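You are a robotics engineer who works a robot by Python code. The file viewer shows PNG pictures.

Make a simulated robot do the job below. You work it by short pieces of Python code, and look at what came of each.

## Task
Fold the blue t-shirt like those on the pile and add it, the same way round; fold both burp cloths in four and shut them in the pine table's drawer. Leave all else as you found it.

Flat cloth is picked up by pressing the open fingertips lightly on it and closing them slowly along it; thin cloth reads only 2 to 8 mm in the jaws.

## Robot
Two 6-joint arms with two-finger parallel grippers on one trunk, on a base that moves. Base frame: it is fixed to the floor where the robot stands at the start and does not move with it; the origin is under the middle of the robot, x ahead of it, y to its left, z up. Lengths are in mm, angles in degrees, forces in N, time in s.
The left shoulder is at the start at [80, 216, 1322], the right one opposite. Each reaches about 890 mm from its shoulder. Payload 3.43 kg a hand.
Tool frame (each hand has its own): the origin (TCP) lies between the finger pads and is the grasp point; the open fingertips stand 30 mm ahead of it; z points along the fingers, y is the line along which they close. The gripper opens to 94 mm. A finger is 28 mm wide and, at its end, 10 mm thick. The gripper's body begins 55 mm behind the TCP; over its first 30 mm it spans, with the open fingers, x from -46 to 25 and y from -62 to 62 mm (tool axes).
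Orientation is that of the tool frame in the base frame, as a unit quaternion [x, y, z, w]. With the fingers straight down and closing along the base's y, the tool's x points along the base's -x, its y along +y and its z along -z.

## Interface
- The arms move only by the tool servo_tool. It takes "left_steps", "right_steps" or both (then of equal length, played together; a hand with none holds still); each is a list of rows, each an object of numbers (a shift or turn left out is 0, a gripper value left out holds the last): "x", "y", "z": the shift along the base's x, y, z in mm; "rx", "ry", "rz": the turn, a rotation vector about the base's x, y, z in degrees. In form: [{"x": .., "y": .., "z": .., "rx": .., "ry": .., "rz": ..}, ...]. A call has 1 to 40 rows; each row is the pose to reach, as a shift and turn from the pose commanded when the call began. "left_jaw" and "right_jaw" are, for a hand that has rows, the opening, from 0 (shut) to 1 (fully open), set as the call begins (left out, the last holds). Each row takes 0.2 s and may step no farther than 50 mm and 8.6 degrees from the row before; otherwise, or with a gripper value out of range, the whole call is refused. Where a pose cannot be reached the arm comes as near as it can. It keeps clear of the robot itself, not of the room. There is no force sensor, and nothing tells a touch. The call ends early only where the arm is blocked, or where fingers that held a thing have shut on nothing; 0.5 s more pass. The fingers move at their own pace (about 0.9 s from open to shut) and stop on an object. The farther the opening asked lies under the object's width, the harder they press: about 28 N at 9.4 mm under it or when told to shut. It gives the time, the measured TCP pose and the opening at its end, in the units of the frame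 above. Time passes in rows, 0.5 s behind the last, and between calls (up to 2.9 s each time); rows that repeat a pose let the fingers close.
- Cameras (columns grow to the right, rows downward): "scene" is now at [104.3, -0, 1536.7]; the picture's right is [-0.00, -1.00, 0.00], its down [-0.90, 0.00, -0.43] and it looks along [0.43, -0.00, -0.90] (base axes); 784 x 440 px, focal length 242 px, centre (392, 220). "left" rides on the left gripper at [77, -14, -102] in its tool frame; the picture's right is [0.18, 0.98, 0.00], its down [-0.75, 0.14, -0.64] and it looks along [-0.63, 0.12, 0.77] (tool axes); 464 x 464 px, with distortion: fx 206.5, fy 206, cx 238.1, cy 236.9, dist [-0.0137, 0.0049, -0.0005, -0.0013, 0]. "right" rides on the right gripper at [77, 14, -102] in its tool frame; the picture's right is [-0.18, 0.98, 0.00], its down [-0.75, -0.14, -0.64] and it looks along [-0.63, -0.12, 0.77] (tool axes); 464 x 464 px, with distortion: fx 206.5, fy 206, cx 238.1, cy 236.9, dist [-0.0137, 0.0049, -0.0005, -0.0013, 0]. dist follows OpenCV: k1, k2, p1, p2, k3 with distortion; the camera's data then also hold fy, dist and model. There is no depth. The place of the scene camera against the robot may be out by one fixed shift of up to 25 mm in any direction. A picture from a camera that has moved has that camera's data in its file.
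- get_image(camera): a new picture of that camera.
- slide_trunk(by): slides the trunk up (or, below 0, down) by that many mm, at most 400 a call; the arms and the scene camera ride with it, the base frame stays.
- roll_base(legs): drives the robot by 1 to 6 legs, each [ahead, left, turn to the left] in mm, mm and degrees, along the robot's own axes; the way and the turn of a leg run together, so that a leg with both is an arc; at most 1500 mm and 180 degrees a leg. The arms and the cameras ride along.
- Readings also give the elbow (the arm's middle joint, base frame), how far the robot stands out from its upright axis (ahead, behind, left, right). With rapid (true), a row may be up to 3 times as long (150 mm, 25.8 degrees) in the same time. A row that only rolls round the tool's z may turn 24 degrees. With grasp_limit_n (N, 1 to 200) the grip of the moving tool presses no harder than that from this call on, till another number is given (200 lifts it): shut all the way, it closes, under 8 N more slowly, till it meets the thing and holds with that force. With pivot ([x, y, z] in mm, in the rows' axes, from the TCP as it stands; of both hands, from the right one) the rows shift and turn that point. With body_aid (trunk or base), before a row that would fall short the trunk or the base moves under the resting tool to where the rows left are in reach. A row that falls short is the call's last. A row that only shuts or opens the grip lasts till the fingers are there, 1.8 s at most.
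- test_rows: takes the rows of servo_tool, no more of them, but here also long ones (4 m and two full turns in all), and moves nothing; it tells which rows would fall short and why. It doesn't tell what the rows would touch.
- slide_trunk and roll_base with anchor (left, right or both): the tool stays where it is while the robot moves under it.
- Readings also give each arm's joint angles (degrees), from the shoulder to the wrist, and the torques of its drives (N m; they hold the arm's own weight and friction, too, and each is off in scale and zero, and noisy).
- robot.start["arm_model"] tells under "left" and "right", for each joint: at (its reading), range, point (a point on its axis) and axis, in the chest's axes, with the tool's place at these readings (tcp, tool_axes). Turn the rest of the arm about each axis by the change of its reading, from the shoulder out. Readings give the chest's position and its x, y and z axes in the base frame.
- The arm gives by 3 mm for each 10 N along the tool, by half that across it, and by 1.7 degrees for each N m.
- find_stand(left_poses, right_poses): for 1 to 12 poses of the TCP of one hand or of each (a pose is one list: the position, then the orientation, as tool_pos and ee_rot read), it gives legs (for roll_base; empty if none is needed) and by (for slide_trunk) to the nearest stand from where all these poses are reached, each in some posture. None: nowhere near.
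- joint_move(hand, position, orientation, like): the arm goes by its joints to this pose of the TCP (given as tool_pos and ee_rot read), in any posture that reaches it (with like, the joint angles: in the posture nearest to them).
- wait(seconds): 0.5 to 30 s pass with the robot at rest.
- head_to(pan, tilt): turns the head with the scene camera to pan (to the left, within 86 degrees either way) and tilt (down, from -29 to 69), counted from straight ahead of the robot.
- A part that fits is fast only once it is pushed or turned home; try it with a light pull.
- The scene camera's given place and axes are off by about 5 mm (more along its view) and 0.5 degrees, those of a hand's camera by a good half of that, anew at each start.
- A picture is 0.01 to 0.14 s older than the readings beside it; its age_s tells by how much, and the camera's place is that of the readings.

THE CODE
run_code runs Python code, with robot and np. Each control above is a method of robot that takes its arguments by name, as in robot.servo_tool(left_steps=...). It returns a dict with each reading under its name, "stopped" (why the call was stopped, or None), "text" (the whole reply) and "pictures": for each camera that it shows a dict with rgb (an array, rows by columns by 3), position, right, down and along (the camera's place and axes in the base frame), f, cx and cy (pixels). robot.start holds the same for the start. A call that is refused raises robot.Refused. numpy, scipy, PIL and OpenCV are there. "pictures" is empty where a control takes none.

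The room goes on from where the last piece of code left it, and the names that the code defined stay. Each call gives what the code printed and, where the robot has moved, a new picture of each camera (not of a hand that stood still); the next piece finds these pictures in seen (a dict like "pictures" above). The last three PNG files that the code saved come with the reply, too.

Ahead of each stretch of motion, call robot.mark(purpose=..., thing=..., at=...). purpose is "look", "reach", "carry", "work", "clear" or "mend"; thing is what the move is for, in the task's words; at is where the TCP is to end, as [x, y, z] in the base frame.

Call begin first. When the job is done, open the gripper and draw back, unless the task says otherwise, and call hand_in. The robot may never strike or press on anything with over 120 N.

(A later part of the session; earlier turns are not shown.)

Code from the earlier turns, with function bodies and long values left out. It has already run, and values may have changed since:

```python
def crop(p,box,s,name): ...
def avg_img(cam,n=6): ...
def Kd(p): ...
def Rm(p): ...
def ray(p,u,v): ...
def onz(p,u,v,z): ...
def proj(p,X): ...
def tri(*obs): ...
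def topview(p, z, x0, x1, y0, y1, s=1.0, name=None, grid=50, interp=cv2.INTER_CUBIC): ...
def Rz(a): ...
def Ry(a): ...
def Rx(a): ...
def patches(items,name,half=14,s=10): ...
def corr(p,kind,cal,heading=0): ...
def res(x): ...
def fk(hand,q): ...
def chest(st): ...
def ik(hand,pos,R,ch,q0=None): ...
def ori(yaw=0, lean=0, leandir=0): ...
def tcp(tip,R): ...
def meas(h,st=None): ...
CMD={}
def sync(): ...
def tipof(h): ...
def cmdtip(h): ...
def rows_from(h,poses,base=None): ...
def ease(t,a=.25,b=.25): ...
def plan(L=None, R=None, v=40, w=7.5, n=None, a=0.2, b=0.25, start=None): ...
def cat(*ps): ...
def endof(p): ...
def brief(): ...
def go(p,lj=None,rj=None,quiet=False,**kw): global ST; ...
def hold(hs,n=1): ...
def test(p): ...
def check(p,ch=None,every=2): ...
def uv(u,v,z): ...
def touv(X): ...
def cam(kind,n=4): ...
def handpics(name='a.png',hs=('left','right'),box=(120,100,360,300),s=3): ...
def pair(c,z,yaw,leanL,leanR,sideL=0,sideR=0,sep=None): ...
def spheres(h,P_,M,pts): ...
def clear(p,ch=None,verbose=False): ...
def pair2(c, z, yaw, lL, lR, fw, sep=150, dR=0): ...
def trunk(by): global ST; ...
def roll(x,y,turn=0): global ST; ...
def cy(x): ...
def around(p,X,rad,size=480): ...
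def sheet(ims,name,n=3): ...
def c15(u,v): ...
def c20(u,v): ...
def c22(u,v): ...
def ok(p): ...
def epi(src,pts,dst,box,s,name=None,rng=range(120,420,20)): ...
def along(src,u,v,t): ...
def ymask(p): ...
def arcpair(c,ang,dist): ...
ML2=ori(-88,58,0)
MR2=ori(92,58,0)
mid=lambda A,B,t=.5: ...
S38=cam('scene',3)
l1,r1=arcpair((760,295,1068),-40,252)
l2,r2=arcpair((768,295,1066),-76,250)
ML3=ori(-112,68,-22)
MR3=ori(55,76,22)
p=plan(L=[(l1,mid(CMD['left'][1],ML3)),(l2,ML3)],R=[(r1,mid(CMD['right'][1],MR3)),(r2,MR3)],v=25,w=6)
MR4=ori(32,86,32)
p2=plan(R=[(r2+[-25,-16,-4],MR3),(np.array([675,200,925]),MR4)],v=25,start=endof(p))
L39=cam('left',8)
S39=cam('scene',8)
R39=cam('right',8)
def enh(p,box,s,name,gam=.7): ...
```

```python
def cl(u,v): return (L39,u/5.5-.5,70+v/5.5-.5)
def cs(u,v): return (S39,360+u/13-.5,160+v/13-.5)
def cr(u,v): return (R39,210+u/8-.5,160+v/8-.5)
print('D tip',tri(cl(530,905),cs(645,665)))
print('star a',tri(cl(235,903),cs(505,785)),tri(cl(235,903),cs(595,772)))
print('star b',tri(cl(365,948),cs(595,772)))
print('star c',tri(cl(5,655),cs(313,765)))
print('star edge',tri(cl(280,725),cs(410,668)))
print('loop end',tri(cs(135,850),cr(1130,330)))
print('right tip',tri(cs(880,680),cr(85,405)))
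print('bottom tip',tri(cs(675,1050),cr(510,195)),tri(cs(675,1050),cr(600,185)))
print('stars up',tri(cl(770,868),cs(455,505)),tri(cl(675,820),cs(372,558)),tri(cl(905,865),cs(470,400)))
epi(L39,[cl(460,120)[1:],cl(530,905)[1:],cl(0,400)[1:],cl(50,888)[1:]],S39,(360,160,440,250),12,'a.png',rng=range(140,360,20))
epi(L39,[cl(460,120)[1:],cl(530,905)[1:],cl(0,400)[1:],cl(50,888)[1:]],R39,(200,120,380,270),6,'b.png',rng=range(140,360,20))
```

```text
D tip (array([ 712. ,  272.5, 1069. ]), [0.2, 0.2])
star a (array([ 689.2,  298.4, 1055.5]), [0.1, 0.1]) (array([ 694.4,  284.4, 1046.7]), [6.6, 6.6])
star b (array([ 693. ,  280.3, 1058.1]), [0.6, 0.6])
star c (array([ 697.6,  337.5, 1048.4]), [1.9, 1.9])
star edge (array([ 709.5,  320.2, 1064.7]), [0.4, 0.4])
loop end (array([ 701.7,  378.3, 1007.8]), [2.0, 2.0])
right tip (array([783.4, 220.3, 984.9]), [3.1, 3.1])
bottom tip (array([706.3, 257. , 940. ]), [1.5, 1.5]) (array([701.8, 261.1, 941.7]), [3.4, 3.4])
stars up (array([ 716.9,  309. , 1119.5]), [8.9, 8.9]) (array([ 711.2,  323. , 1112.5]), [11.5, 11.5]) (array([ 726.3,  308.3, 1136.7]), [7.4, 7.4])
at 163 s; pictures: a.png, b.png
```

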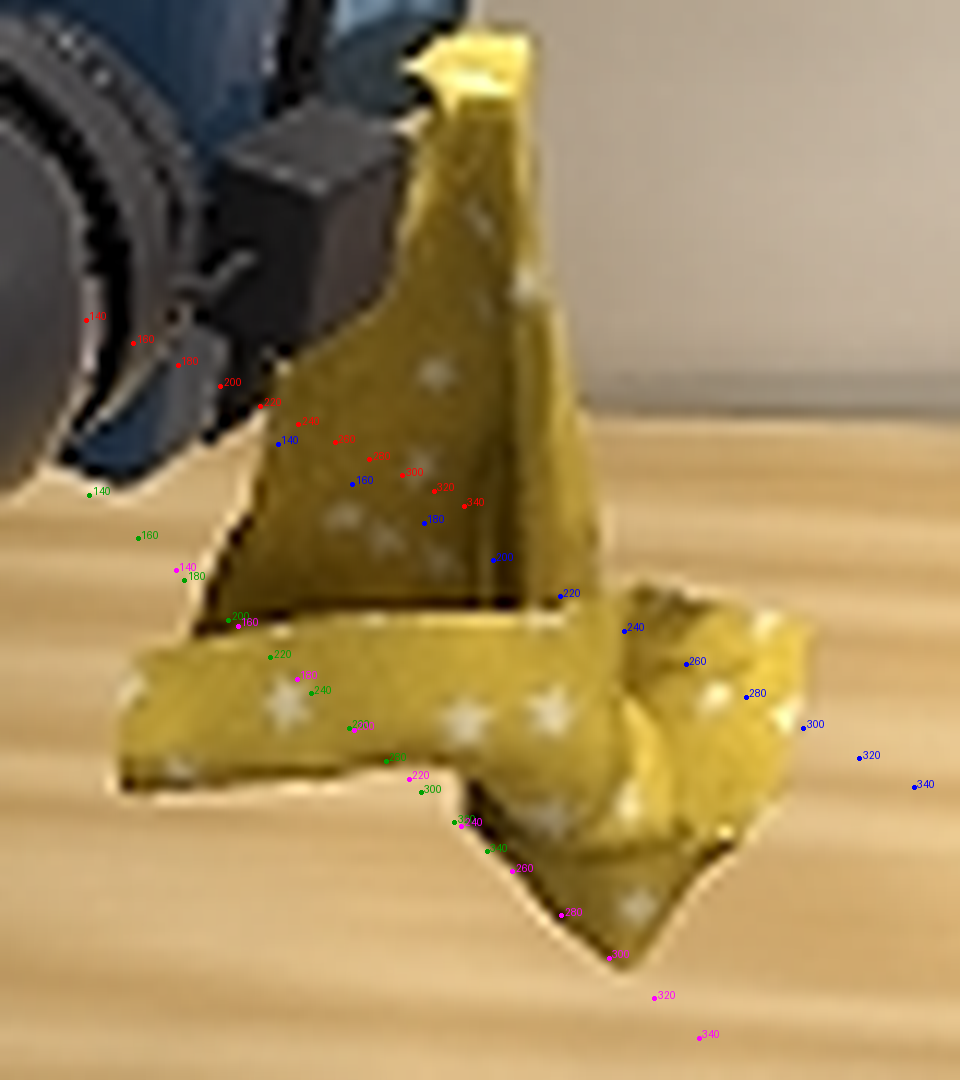

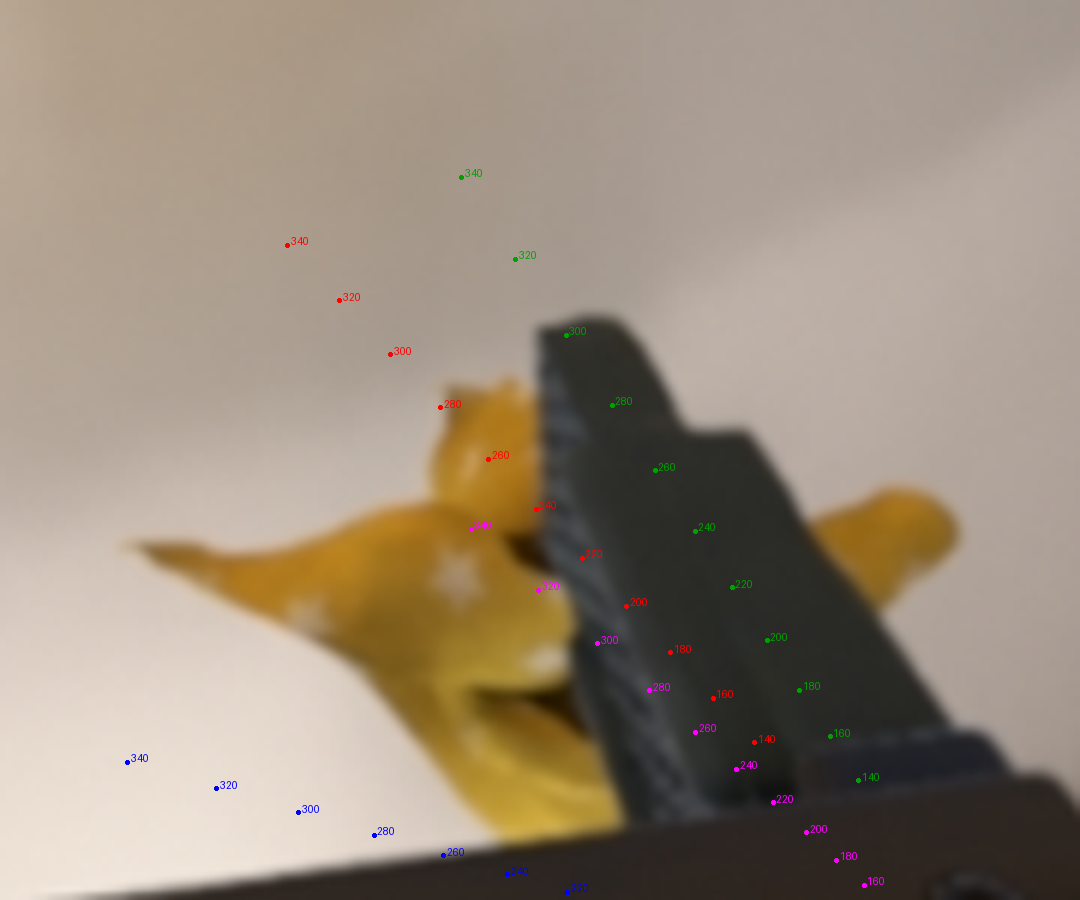

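```python
robot.mark(purpose="reach", thing="yellow burp cloth", at=[690,260,1062])
for yaw in(145,-35):
    M=ori(yaw,84,55)
    p=plan(R=[(np.array([655,180,990]),mid(CMD['right'][1],M)),(np.array([662,208,1058]),M)],v=30,w=7)
    clear(p);check(p,every=30);print(ok(p))
```

```text
arm gap [203, 204, 206, 210, 213, 217, 220, 223, 220, 212, 204, 195, 185, 174, 166, 159, 155, 154]
over table [65, 67, 71, 78, 87, 97, 109, 122, 137, 153, 167, 167, 167, 167, 167, 167, 167, 167]
right 0 [649. 183. 928.] q [ -5. -26.   0. 118.  76. -27. -77.] err 0.0 elbow [159.  40. 964.]
right 17 [ 645.  184. 1061.] q [   9.  -12.    0.  134.   70.  -71. -143.] err 0.0 elbow [243.  59. 944.]
True
arm gap [202, 204, 206, 211, 215, 216, 218, 219, 214, 206, 197, 187, 176, 166, 159, 155, 154]
over table [67, 73, 85, 101, 118, 136, 153, 167, 167, 167, 167, 167, 167, 167, 167, 167, 167]
right 0 [649. 183. 929.] q [ -5. -26.   0. 119.  74. -27. -74.] err 0.0 elbow [159.  40. 964.]
right 16 [ 645.  184. 1061.] q [  9. -12.   0. 134.  70. -71.  37.] err 0.0 elbow [243.  59. 944.]
True
at 163 s; pictures: scene
```

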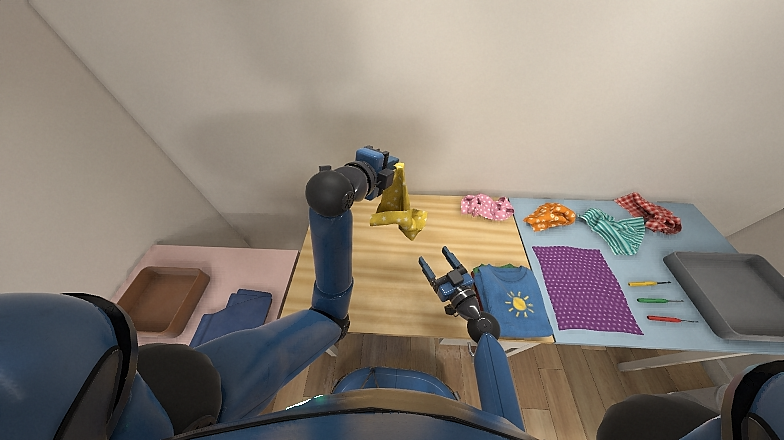

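```python
MR5=ori(145,84,55)
p=plan(R=[(np.array([655,180,990]),mid(CMD['right'][1],MR5)),(np.array([662,208,1058]),MR5)],v=30,w=7)
go(p,rj=44)
S40=cam('scene',4);L40=cam('left',4);R40=cam('right',8)
enh(R40,(90,60,400,300),4,'a.png',.9)
epi(L40,[cl(530,905)[1:],cl(365,948)[1:],cl(235,903)[1:],cl(460,120)[1:]],R40,(90,60,400,300),4,'b.png',rng=range(180,300,20))
print(proj(R40,[[712,272.5,1069],[693,280,1058],[689,298,1055],[783,220,985],[706,257,940]]))
```

```text
t 167.1 stopped None chest [197.9, 267.4, 1306.2]
  left tip [ 767.3  324.2 1186.3] cmd [ 768.   325.2 1187.3] w 2.3 q [-15.8, 22.1, 0.0, 140.2, 7.1, -94.9, -92.4] tq [0.5, 12.34, 0.58, 3.4, 0.03, 1.15, -0.03] elbow [439.0, 441.0, 985.0]
  right tip [ 661.8  208.1 1057.3] cmd [ 662.  208. 1058.] w 44.5 q [9.4, -12.2, 0.0, 134.2, 70.0, -71.1, -143.3] tq [-0.25, 4.57, 0.15, 6.96, 0.89, 0.72, -0.05] elbow [242.0, 59.0, 944.0]
[[218.9 162. ]
 [233.7 179.6]
 [237.7 185.5]
 [301.7  19.5]
 [354.  133.6]]
at 167 s; pictures: scene, right, a.png, b.png
```

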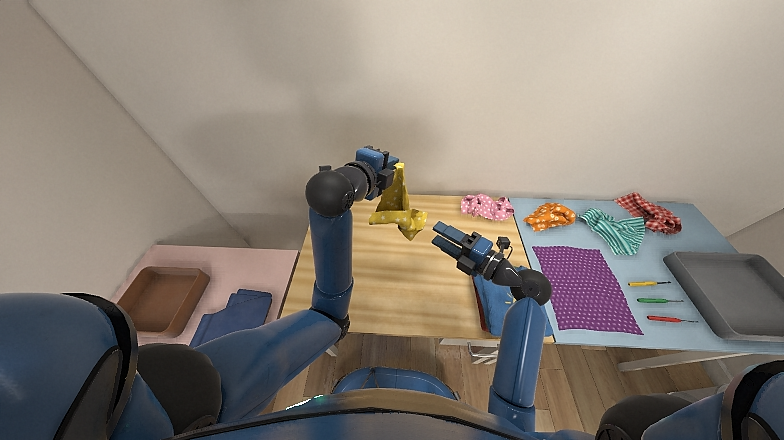

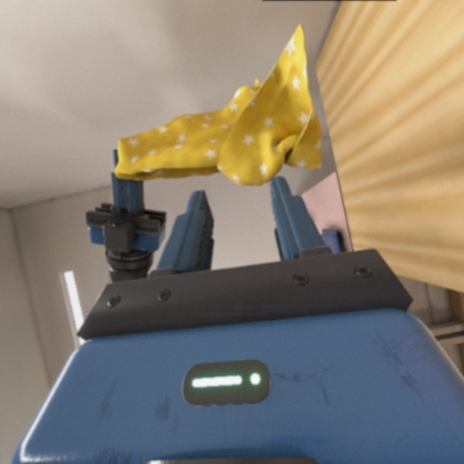

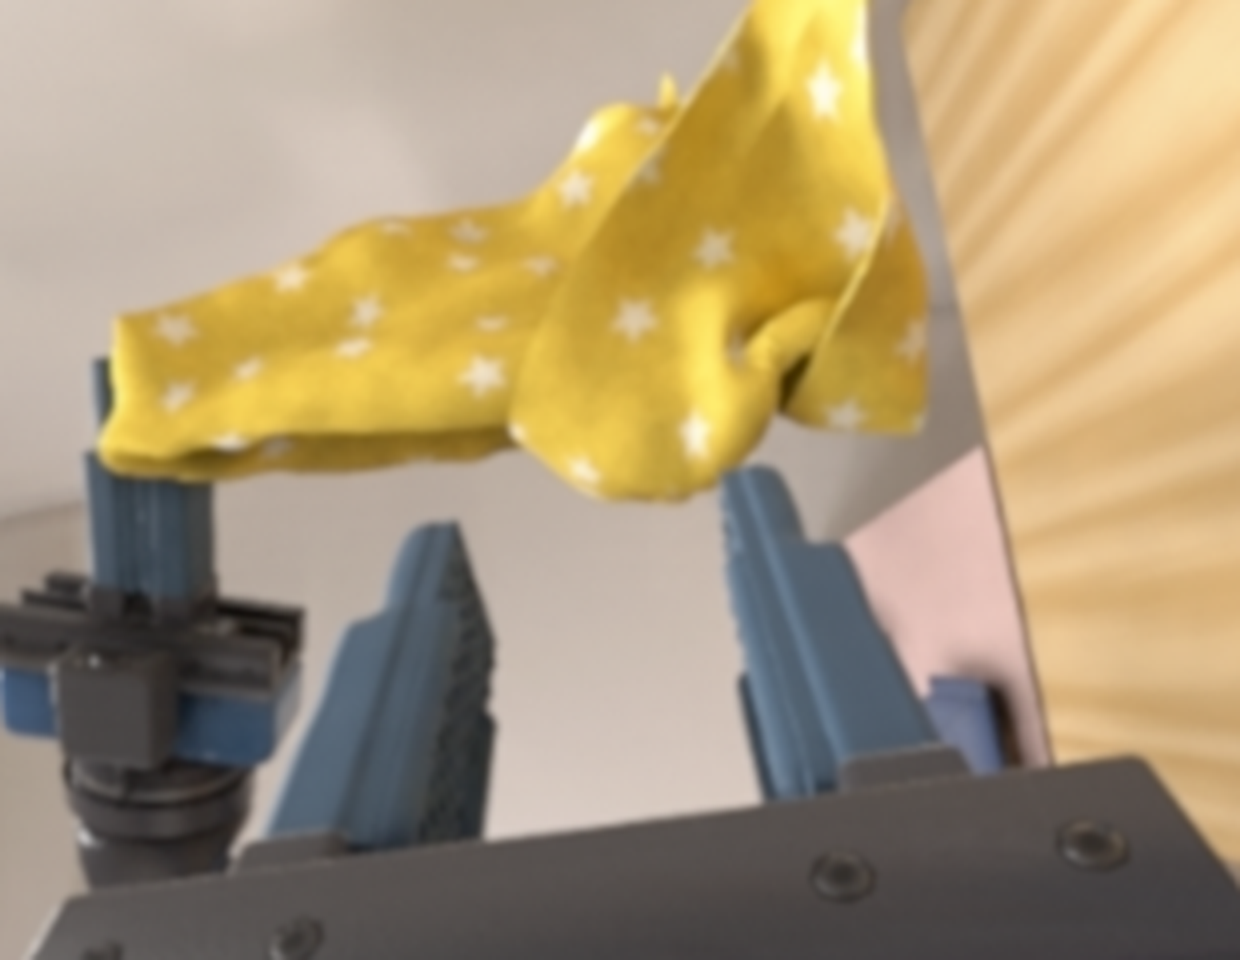

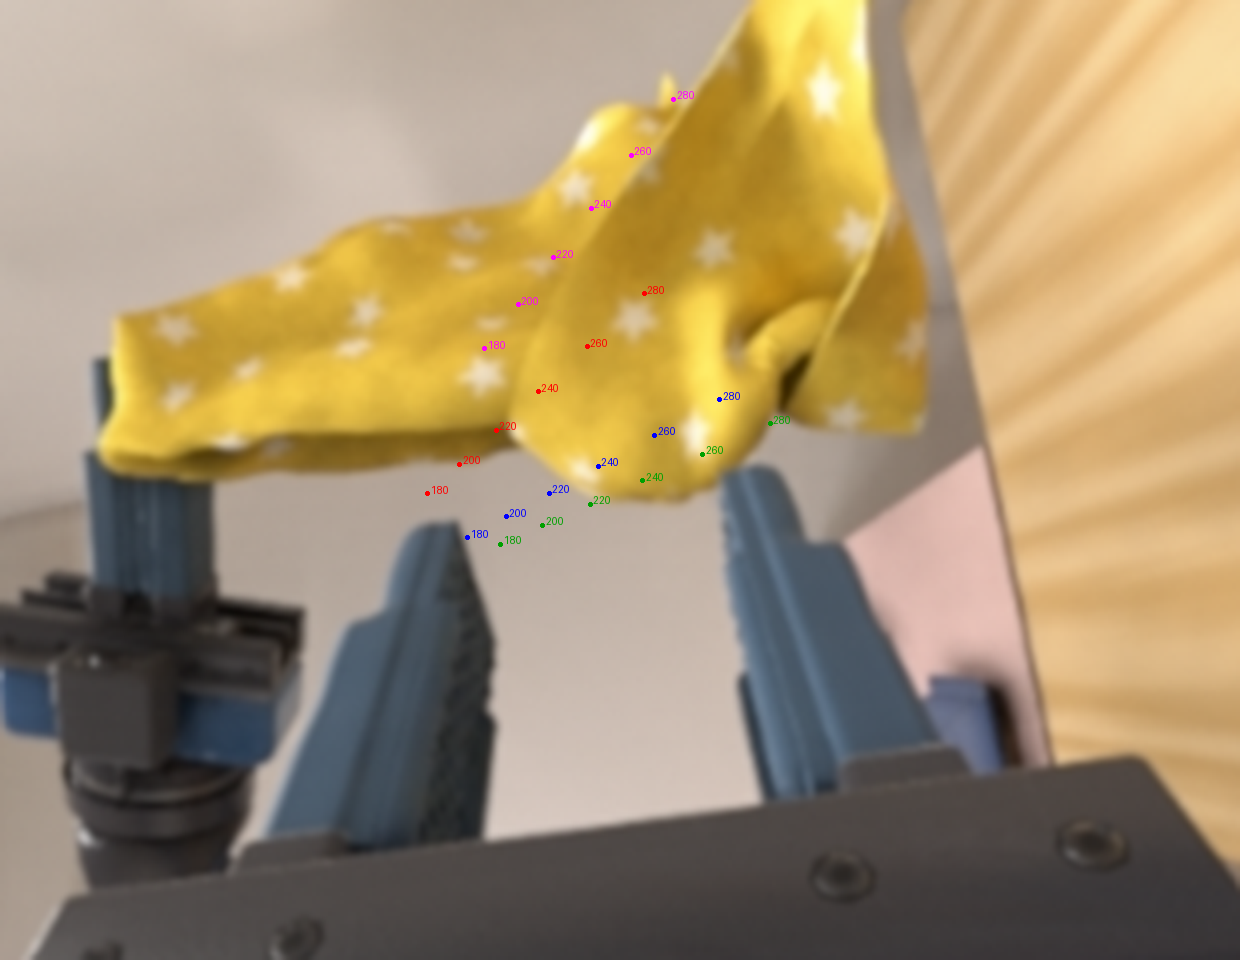

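```python
print('E',tri((L40,)+cl(460,120)[1:],(R40,90+667/4-.5,60+85/4-.5)))
robot.mark(purpose="reach", thing="yellow burp cloth", at=[775,260,1000])
ML5=Rz(-55)@CMD['left'][1];MR6=ori(90,86,90)
t0=cmdtip('left')[0]
p=plan(L=[((t0+[745,335,1185])/2,mid(CMD['left'][1],ML5)),(np.array([745,335,1185]),ML5)],R=[(np.array([715,150,1035]),mid(CMD['right'][1],MR6)),(np.array([775,185,1000]),MR6)],v=22,w=6,a=.35,b=.4)
clear(p);check(p,every=30)
if ok(p):
    go(p,rj=60)
    ST=robot.wait(seconds=1.5)
    S41=cam('scene',4);L41=cam('left',4);R41=cam('right',4)
    enh(R41,(90,60,400,300),4,'a.png',.9);enh(S41,(360,160,450,260),11,'b.png');enh(L41,(0,60,240,280),5,'c.png')
```

```text
E (array([ 816.3,  333.3, 1003.2]), [2.1, 2.1])
arm gap [155, 157, 162, 169, 178, 188, 200, 207, 212, 218, 222, 224, 226, 228, 229, 230, 230, 230, 230, 230, 229, 229, 229, 229, 228]
over table [167, 167, 167, 167, 167, 167, 168, 169, 161, 162, 163, 164, 156, 158, 160, 153, 157, 161, 155, 150, 146, 143, 141, 140, 139]
left 0 [ 742.  336. 1199.] q [-16.  22.   0. 140.   7. -94. -92.] err 0.0 elbow [438. 441. 984.]
left 24 [ 739.  362. 1196.] q [   7.   33.    0.  115.   74. -106. -123.] err 0.0 elbow [ 500.  518. 1022.]
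right 0 [ 645.  183. 1061.] q [  10.  -12.    0.  134.   70.  -72. -143.] err 0.0 elbow [244.  59. 944.]
right 24 [ 775.  155. 1002.] q [  13.   25.    0.   76.   88. -102.  -80.] err 0.0 elbow [463.  15. 993.]
t 172.4 stopped None chest [198.2, 267.5, 1306.2]
  left tip [ 744.7  334.6 1183.6] cmd [ 745.  335. 1185.] w 2.3 q [7.4, 33.0, 0.0, 115.3, 74.3, -106.5, -123.0] tq [0.48, 15.91, 0.43, 3.68, 0.56, 1.03, -0.04] elbow [500.0, 518.0, 1022.0]
  right tip [774.6 184.3 999.7] cmd [ 775.  185. 1000.] w 60.5 q [12.9, 24.4, 0.0, 76.8, 88.2, -102.0, -79.5] tq [-0.09, 16.47, 0.0, 7.08, 1.12, 0.18, 0.01] elbow [461.0, 16.0, 992.0]
at 174 s; pictures: scene, right, left, a.png, b.png, c.png
```

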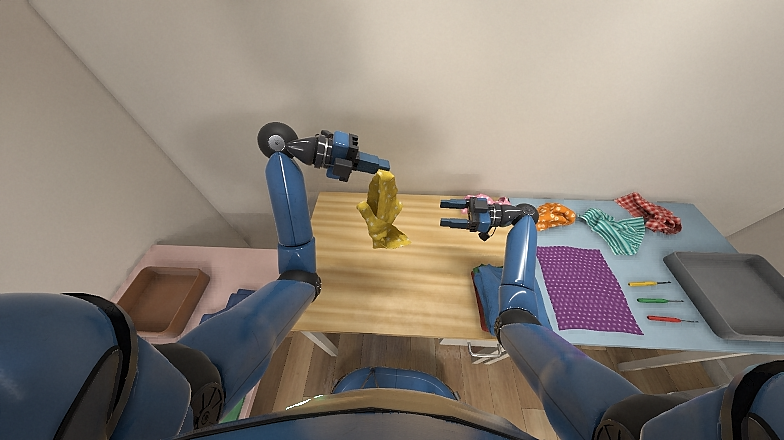

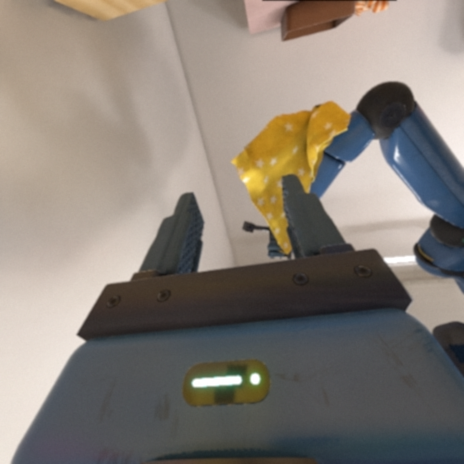

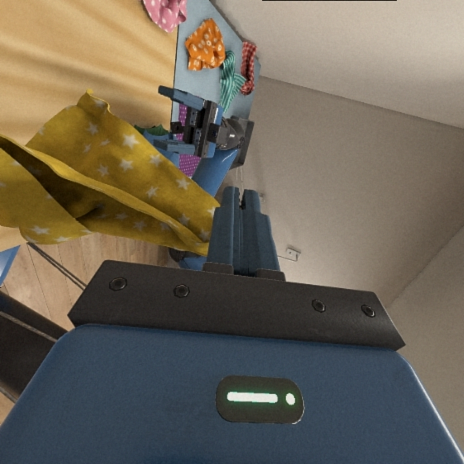

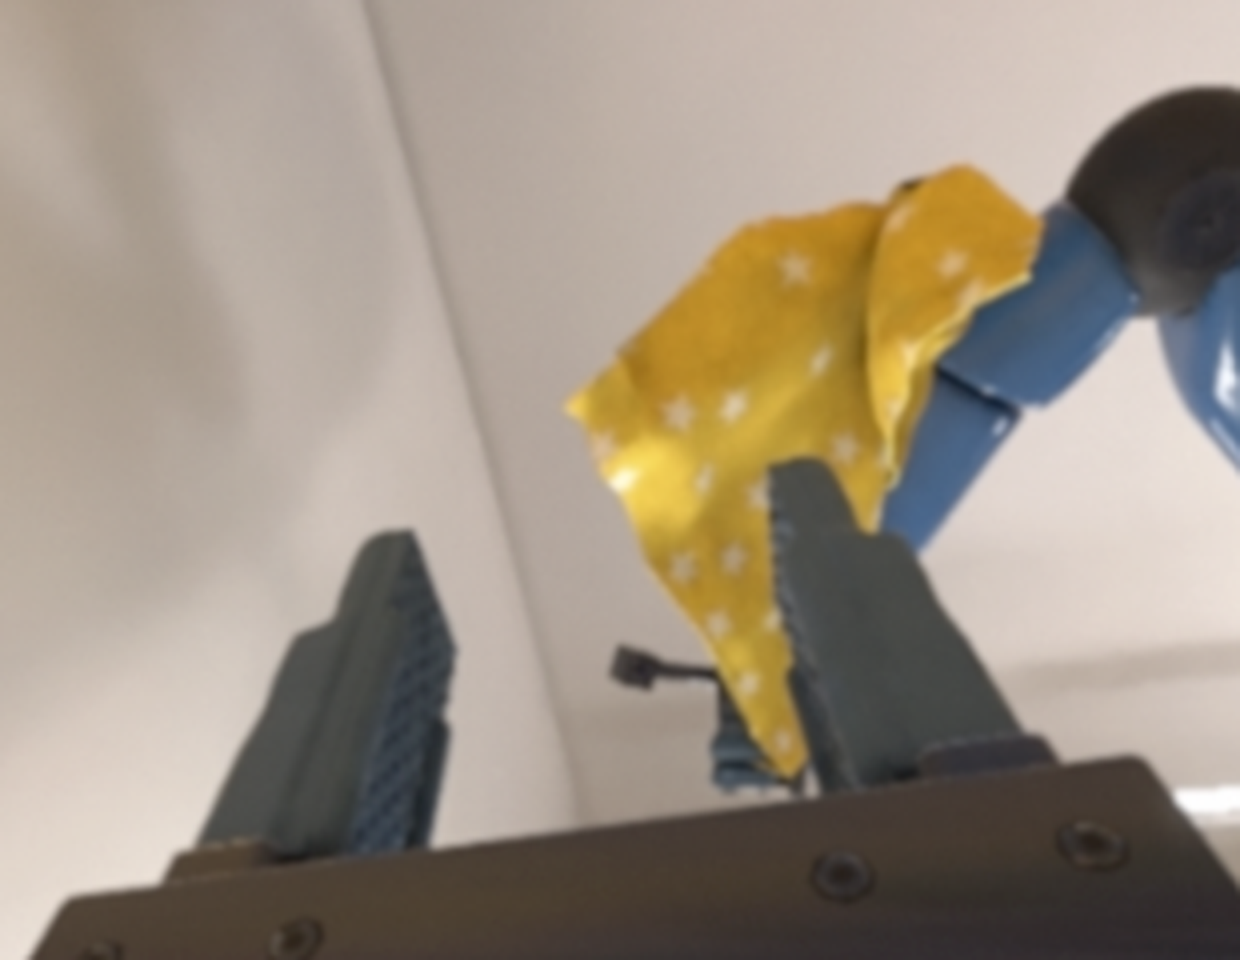

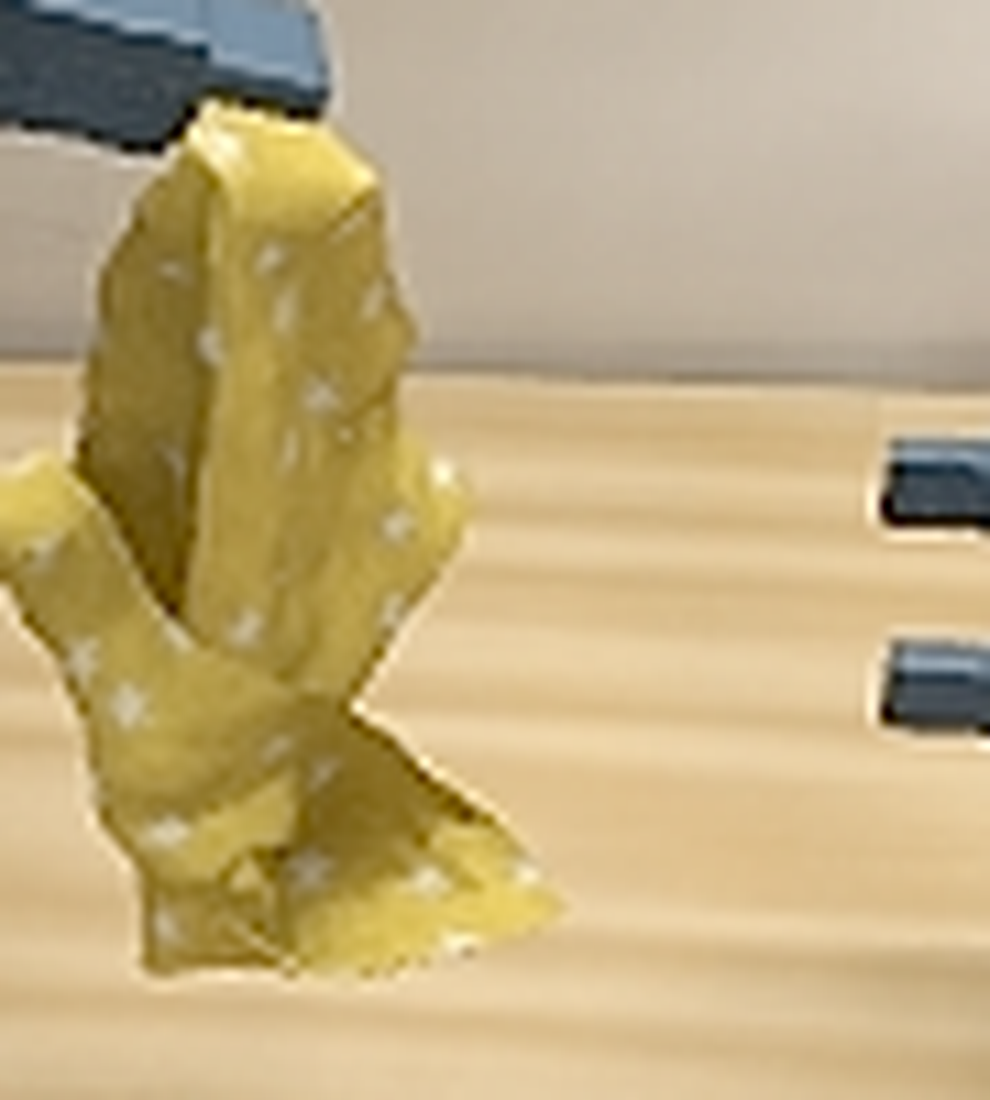

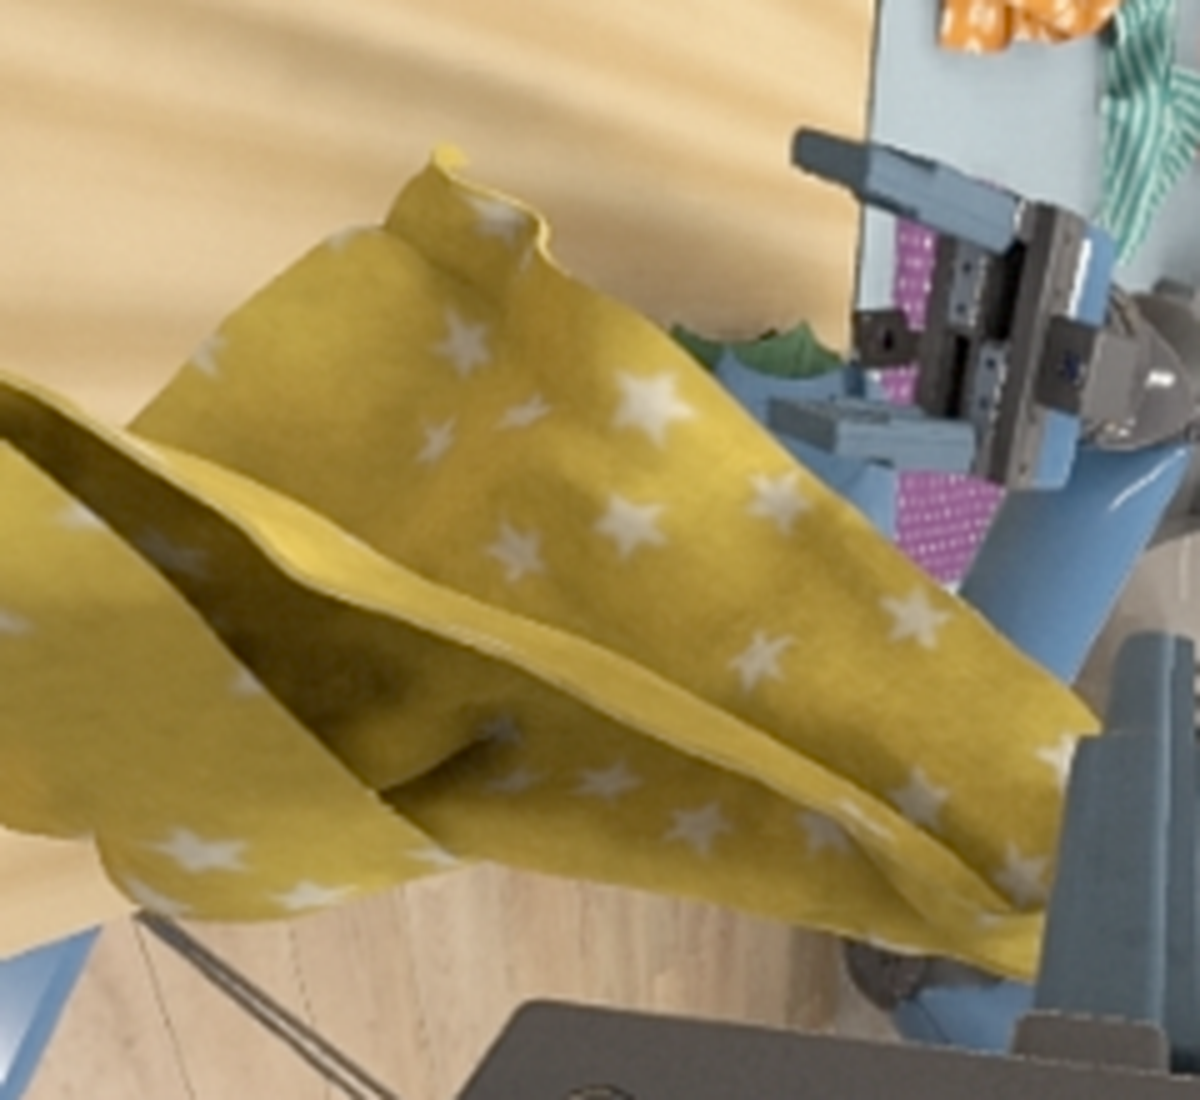

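```python
E,e=tri((R41,231.3,161.5),(L41,88.8,89.5),(S41,402.5,204.3));print(E,e)
print('star by tip',tri((R41,90+603/4-.5,60+447/4-.5),(L41,497/5-.5,60+215/5-.5)))
print('star in',tri((R41,90+680/4-.5,60+412/4-.5),(L41,462/5-.5,60+345/5-.5)))
print('edge',tri((R41,90+625/4-.5,60+355/4-.5),(L41,385/5-.5,60+228/5-.5)))
```

```text
[ 786.2  295.7 1003.6] [1.7, 3.2, 3.7]
star by tip (array([ 776.7,  297.2, 1015.5]), [1.6, 1.6])
star in (array([ 752.3,  302.8, 1011.5]), [1.7, 1.7])
edge (array([767.1, 301.1, 991.6]), [0.4, 0.4])
at 174 s; pictures: none, as the robot has not moved
```

```python
MR7=ori(0,48,90)
p=plan(R=[(np.array([805,235,1000]),mid(CMD['right'][1],MR7,.7)),(np.array([822,300,993]),MR7),(np.array([800,308,992]),MR7),(np.array([777,308,992]),MR7)],v=22,w=8)
clear(p);check(p,every=30)
if ok(p):
    go(p,rj=70)
    S42=cam('scene',3);L42=cam('left',3);R42=cam('right',3)
    sheet([around(q,E,60,480) for q in(R42,L42,S42)],'a.png')
```

```text
arm gap [228, 228, 227, 226, 223, 219, 210, 197, 185, 173, 163, 149, 131, 119, 111, 102, 99, 97, 96]
over table [140, 144, 150, 160, 169, 169, 170, 172, 176, 181, 187, 195, 205, 205, 205, 205, 199, 195, 194]
right 0 [ 775.  155. 1002.] q [  13.   25.    0.   77.   88. -102.  -79.] err 0.0 elbow [462.  16. 992.]
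right 18 [ 777.  286. 1012.] q [  -8.   30.    0.   92.   49. -105.   30.] err 0.0 elbow [ 492.   87. 1011.]
t 178.0 stopped None chest [198.0, 267.5, 1306.2]
  left tip [ 744.6  334.4 1183.7] cmd [ 745.  335. 1185.] w 2.3 q [7.4, 32.9, 0.0, 115.3, 74.2, -106.5, -123.0] tq [0.34, 15.55, 0.34, 3.73, 0.67, 0.98, 0.01] elbow [500.0, 518.0, 1022.0]
  right tip [776.8 308.1 991.5] cmd [777. 308. 992.] w 70.6 q [-8.4, 30.0, 0.0, 92.5, 48.9, -104.9, 30.6] tq [-0.31, 17.93, 0.02, 6.27, 0.82, 0.37, -0.03] elbow [492.0, 88.0, 1011.0]
at 179 s; pictures: scene, right, a.png
```

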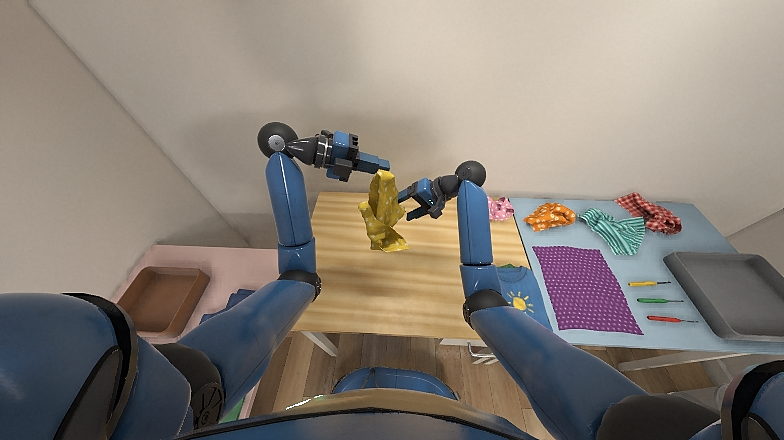

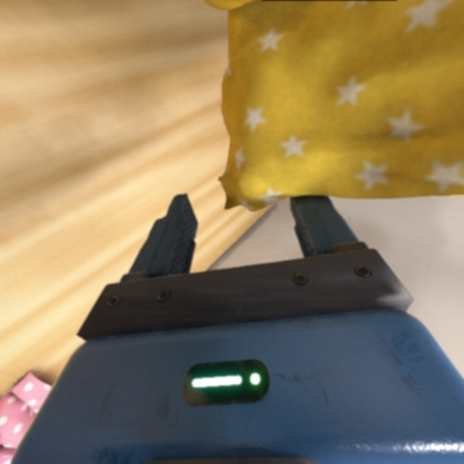

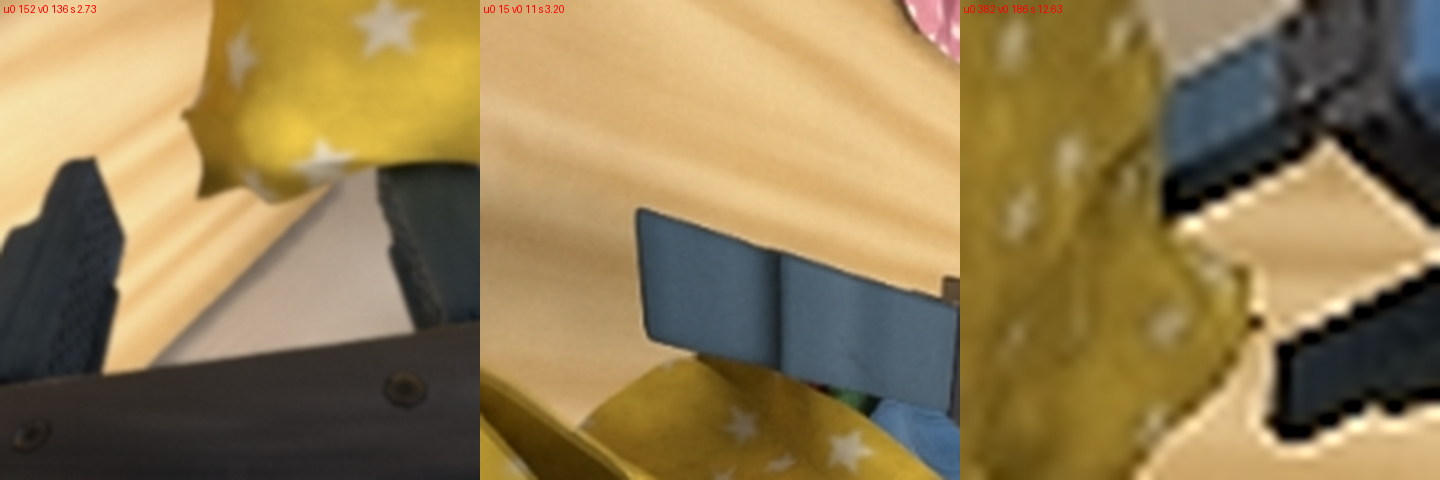

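```python
def intool(h,X): P_,M=meas(h);return M.T@(X-P_)
for a,b in(((152+200/2.73-.5,136+197/2.73-.5),(382+(1250-960)/12.63-.5,186+272/12.63-.5)),((152+183/2.73-.5,136+115/2.73-.5),(382+(1260-960)/12.63-.5,186+320/12.63-.5)),((152+385/2.73-.5,136+25/2.73-.5),(382+(1168-960)/12.63-.5,186+325/12.63-.5)),((152+322/2.73-.5,136+160/2.73-.5),(382+(1213-960)/12.63-.5,186+268/12.63-.5))):
    X,e=tri((R42,)+a,(S42,)+b);print(X,e,intool('right',X))
```

```text
[ 770.   286.8 1007.9] [5.1, 5.1] [ 6.7 -2.2  3.2]
[ 746.8  282.  1017.6] [5.7, 5.7] [29.9  1.6 -7. ]
[ 733.   303.5 1039.9] [1.1, 1.1] [43.8 32.5 -6.1]
[ 755.9  295.3 1031.9] [0.2, 0.2] [20.9 21.2 -6.8]
at 179 s; pictures: none, as the robot has not moved
```

```python
MR7=ori(0,39,90)
p=plan(R=[(np.array([777,307,990]),MR7)],n=4)
if ok(p):
    go(p,rj=84)
    ST=robot.wait(seconds=1)
    S42=cam('scene',3);L42=cam('left',3);R42=cam('right',3)
    sheet([around(q,E,60,480) for q in(R42,L42,S42)],'a.png')
    print([proj(q,E) for q in(R42,L42,S42)])
```

```text
t 179.9 stopped None chest [198.0, 267.5, 1306.2]
  left tip [ 744.6  334.4 1183.7] cmd [ 745.  335. 1185.] w 2.3 q [7.4, 32.9, 0.0, 115.3, 74.2, -106.5, -123.0] tq [0.6, 15.71, 0.41, 3.93, 0.69, 0.91, 0.03] elbow [500.0, 518.0, 1022.0]
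  right tip [776.4 307.  989.7] cmd [777. 307. 990.] w 84.2 q [-11.2, 32.2, 0.0, 93.2, 40.5, -109.9, 32.0] tq [-0.38, 18.53, 0.14, 6.52, 0.49, 0.26, -0.02] elbow [501.0, 101.0, 1020.0]
[array([[239.3, 225.8]]), array([[90.1, 86.2]]), array([[402. , 205.4]])]
at 181 s; pictures: scene, right, a.png
```

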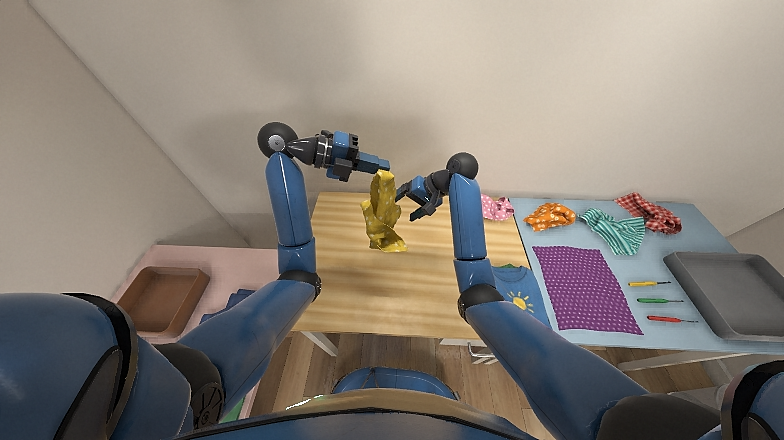

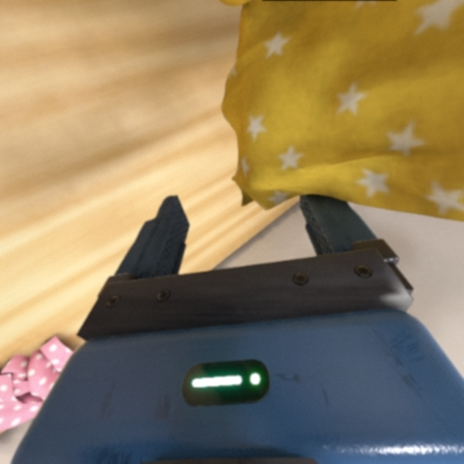

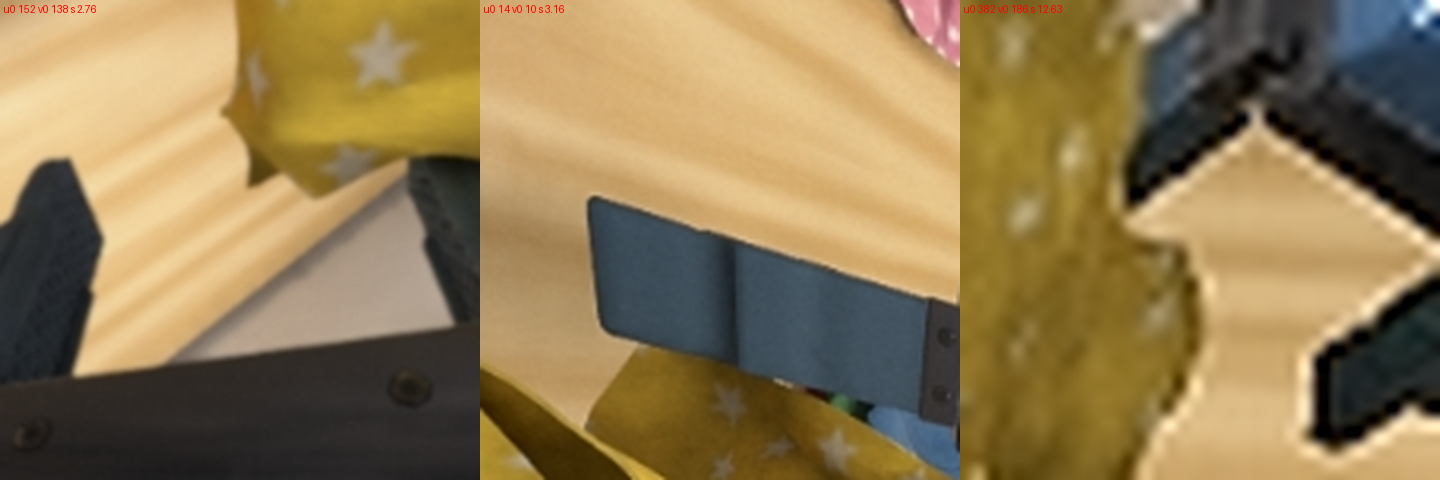

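```python
import inspect
S=cam('scene',3); Lp=cam('left',3); Rp=cam('right',3)
from PIL import Image
Image.fromarray(S['rgb'].astype('uint8')).resize((1568,880),Image.LANCZOS).save('s.png')
Image.fromarray(Rp['rgb'].astype('uint8')).resize((928,928),Image.LANCZOS).save('r.png')
Image.fromarray(Lp['rgb'].astype('uint8')).resize((928,928),Image.LANCZOS).save('l.png')
brief()
```

```text
t 180.9 stopped None chest [198.1, 267.5, 1306.2]
  left tip [ 744.7  334.4 1183.6] cmd [ 745.  335. 1185.] w 2.3 q [7.4, 32.9, 0.0, 115.3, 74.2, -106.5, -123.0] tq [0.16, 15.8, 0.64, 3.86, 0.68, 0.97, -0.03] elbow [500.0, 518.0, 1022.0]
  right tip [776.6 306.9 989.5] cmd [777. 307. 990.] w 84.2 q [-11.2, 32.2, 0.0, 93.2, 40.5, -109.8, 32.0] tq [-0.11, 18.15, 0.21, 6.3, 0.59, 0.33, 0.0] elbow [501.0, 101.0, 1020.0]
at 181 s; pictures: s.png, r.png, l.png
```

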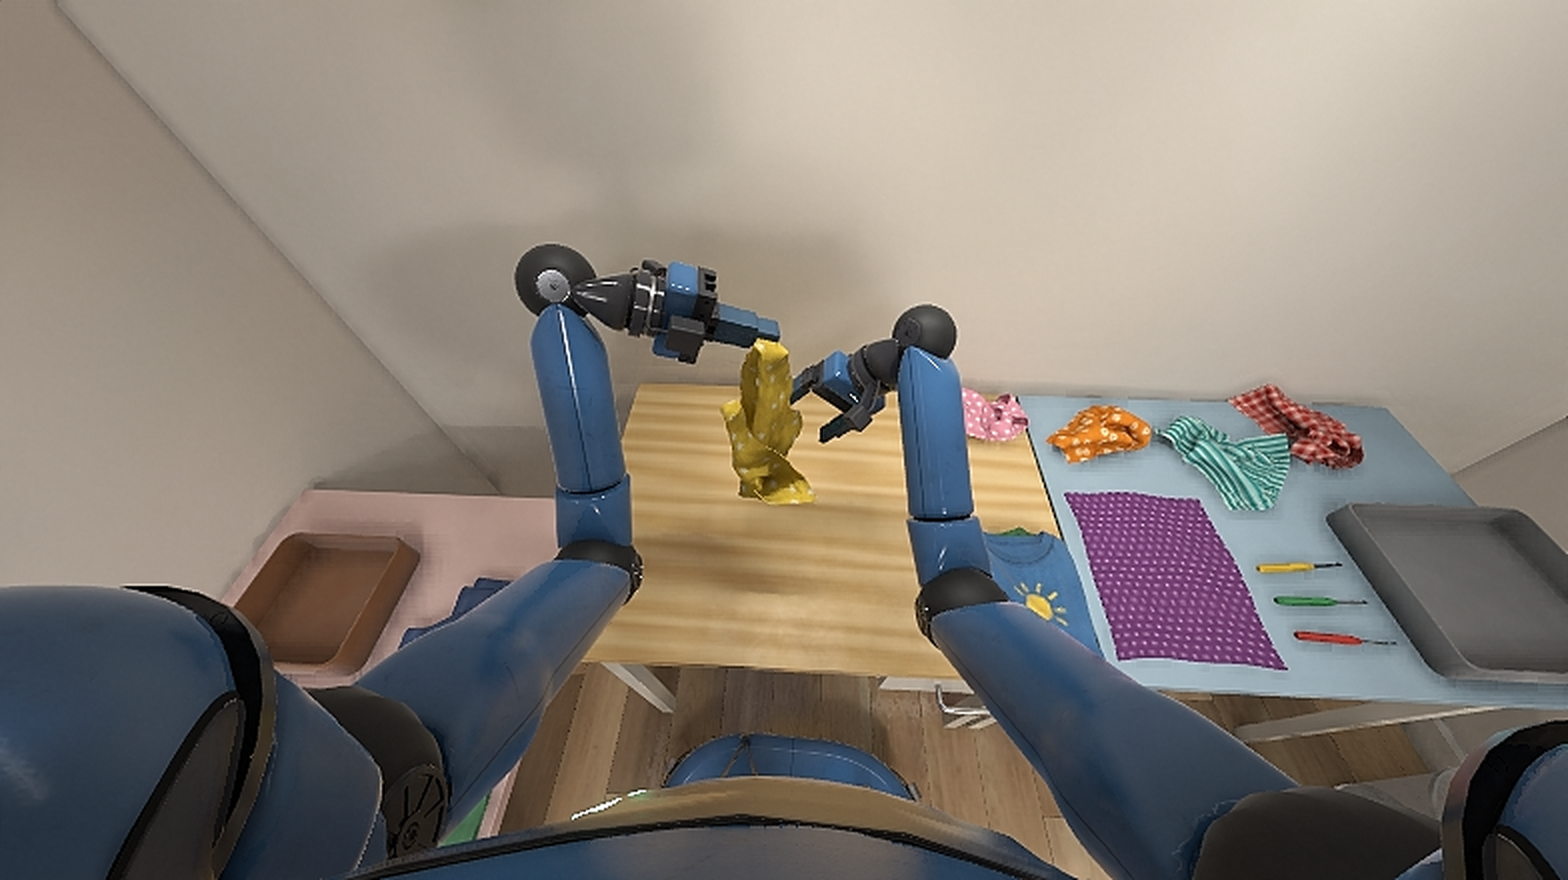

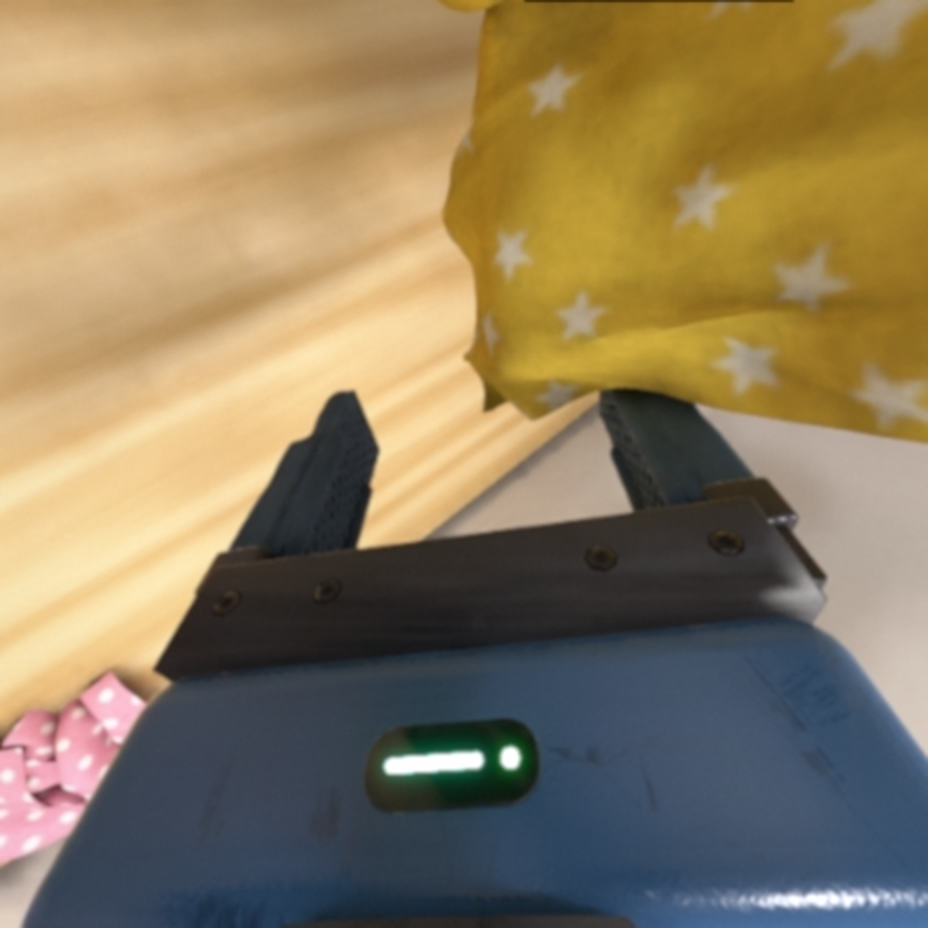

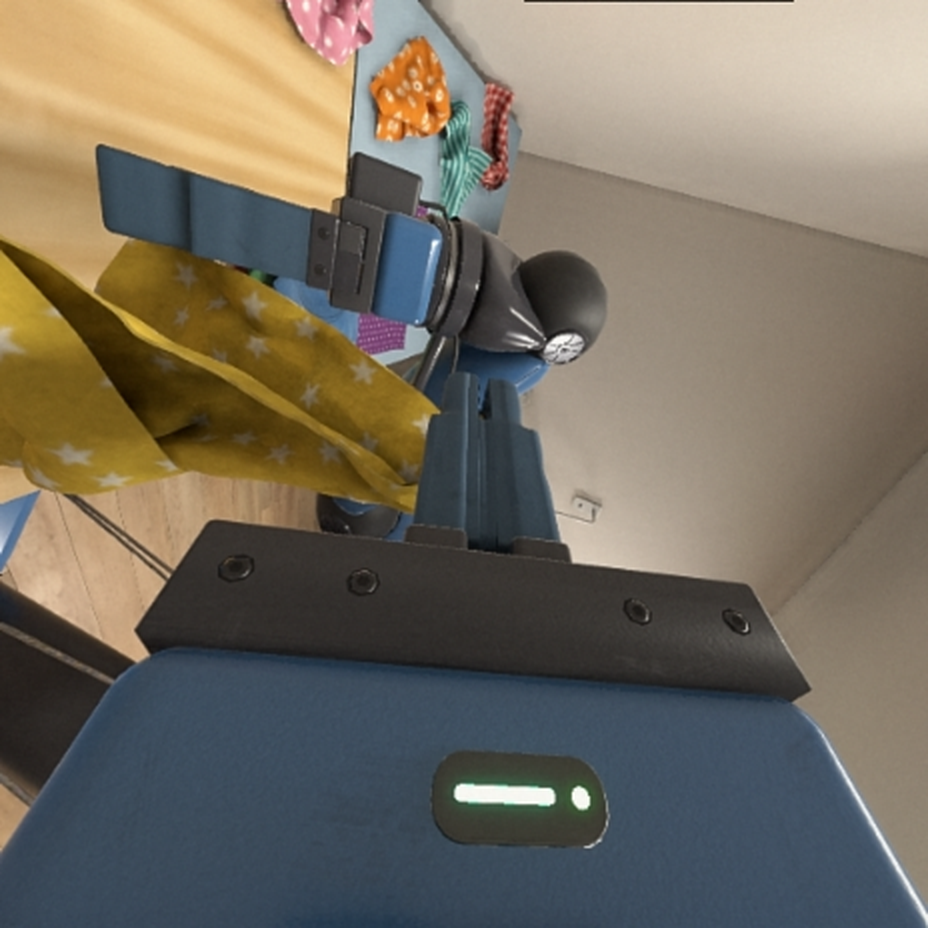

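```python
am=robot.start['arm_model']
for h in am:
    print(h, {k:(v if k!='joints' else [(j['at'],j['range']) for j in v]) for k,v in am[h].items()} if isinstance(am[h],dict) else am[h])
print(np.round(ML5,2))
print(np.round(cmdtip('right')[1],2) if isinstance(cmdtip('right'),tuple) else cmdtip('right'))
```

```text
left {'at': [-2.86, 20.05, 0.0, 92.87, 0.0, -112.92, 2.85], 'range': [[-107.0, 107.0], [-66.0, 124.0], [0.0, 0.0], [2.0, 147.0], [-164.0, 164.0], [-115.0, 115.0], [-172.0, 172.0]], 'point': [[79.7, 215.6, 102.1], [79.7, 215.6, 0.2], [116.9, 213.8, -101.9], [238.6, 207.7, -327.5], [346.5, 202.3, -322.0], [545.1, 192.4, -237.9], [545.1, 192.4, -307.9]], 'axis': [[-0.0002, 0.0, 1.0], [-0.0499, -0.9988, 0.0], [0.0, 0.0, 0.0], [-0.0499, -0.9988, 0.0], [-0.9198, 0.0459, -0.3896], [-0.0499, -0.9988, -0.0001], [-0.0002, 0.0, 1.0]], 'slides': [False, False, False, False, False, False, False], 'tcp': [545.1, 192.4, -442.9], 'tool_axes': [[-1.0, 0.0002, -0.0002], [0.0002, 1.0, 0.0], [0.0002, 0.0, -1.0]]}
right {'at': [0.69, 7.55, 0.0, 107.15, -0.11, -114.88, -0.69], 'range': [[-107.0, 107.0], [-66.0, 124.0], [0.0, 0.0], [2.0, 147.0], [-164.0, 164.0], [-115.0, 115.0], [-172.0, 172.0]], 'point': [[79.7, -215.6, 102.1], [79.7, -215.6, 0.2], [94.0, -215.8, -107.6], [164.1, -216.6, -354.2], [271.9, -217.9, -345.3], [468.0, -220.3, -255.0], [467.8, -220.4, -325.0]], 'axis': [[0.0002, 0.0, -1.0], [-0.0121, -0.9999, 0.0], [0.0, 0.0, 0.0], [-0.0121, -0.9999, 0.0], [0.9083, -0.011, 0.4181], [-0.0129, -0.9999, 0.0017], [-0.0028, -0.0017, -1.0]], 'slides': [False, False, False, False, False, False, False], 'tcp': [467.4, -220.7, -460.0], 'tool_axes': [[-1.0, 0.0009, 0.0028], [0.0009, 1.0, -0.0017], [-0.0028, -0.0017, -1.0]]}
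[[ 1.   0.1  0.2]
 [ 0.2 -0.4 -0.9]
 [ 0.   0.9 -0.4]]
[[-1.  -0.   0. ]
 [ 0.   0.8  0.6]
 [-0.   0.6 -0.8]]
at 181 s; pictures: none, as the robot has not moved
```

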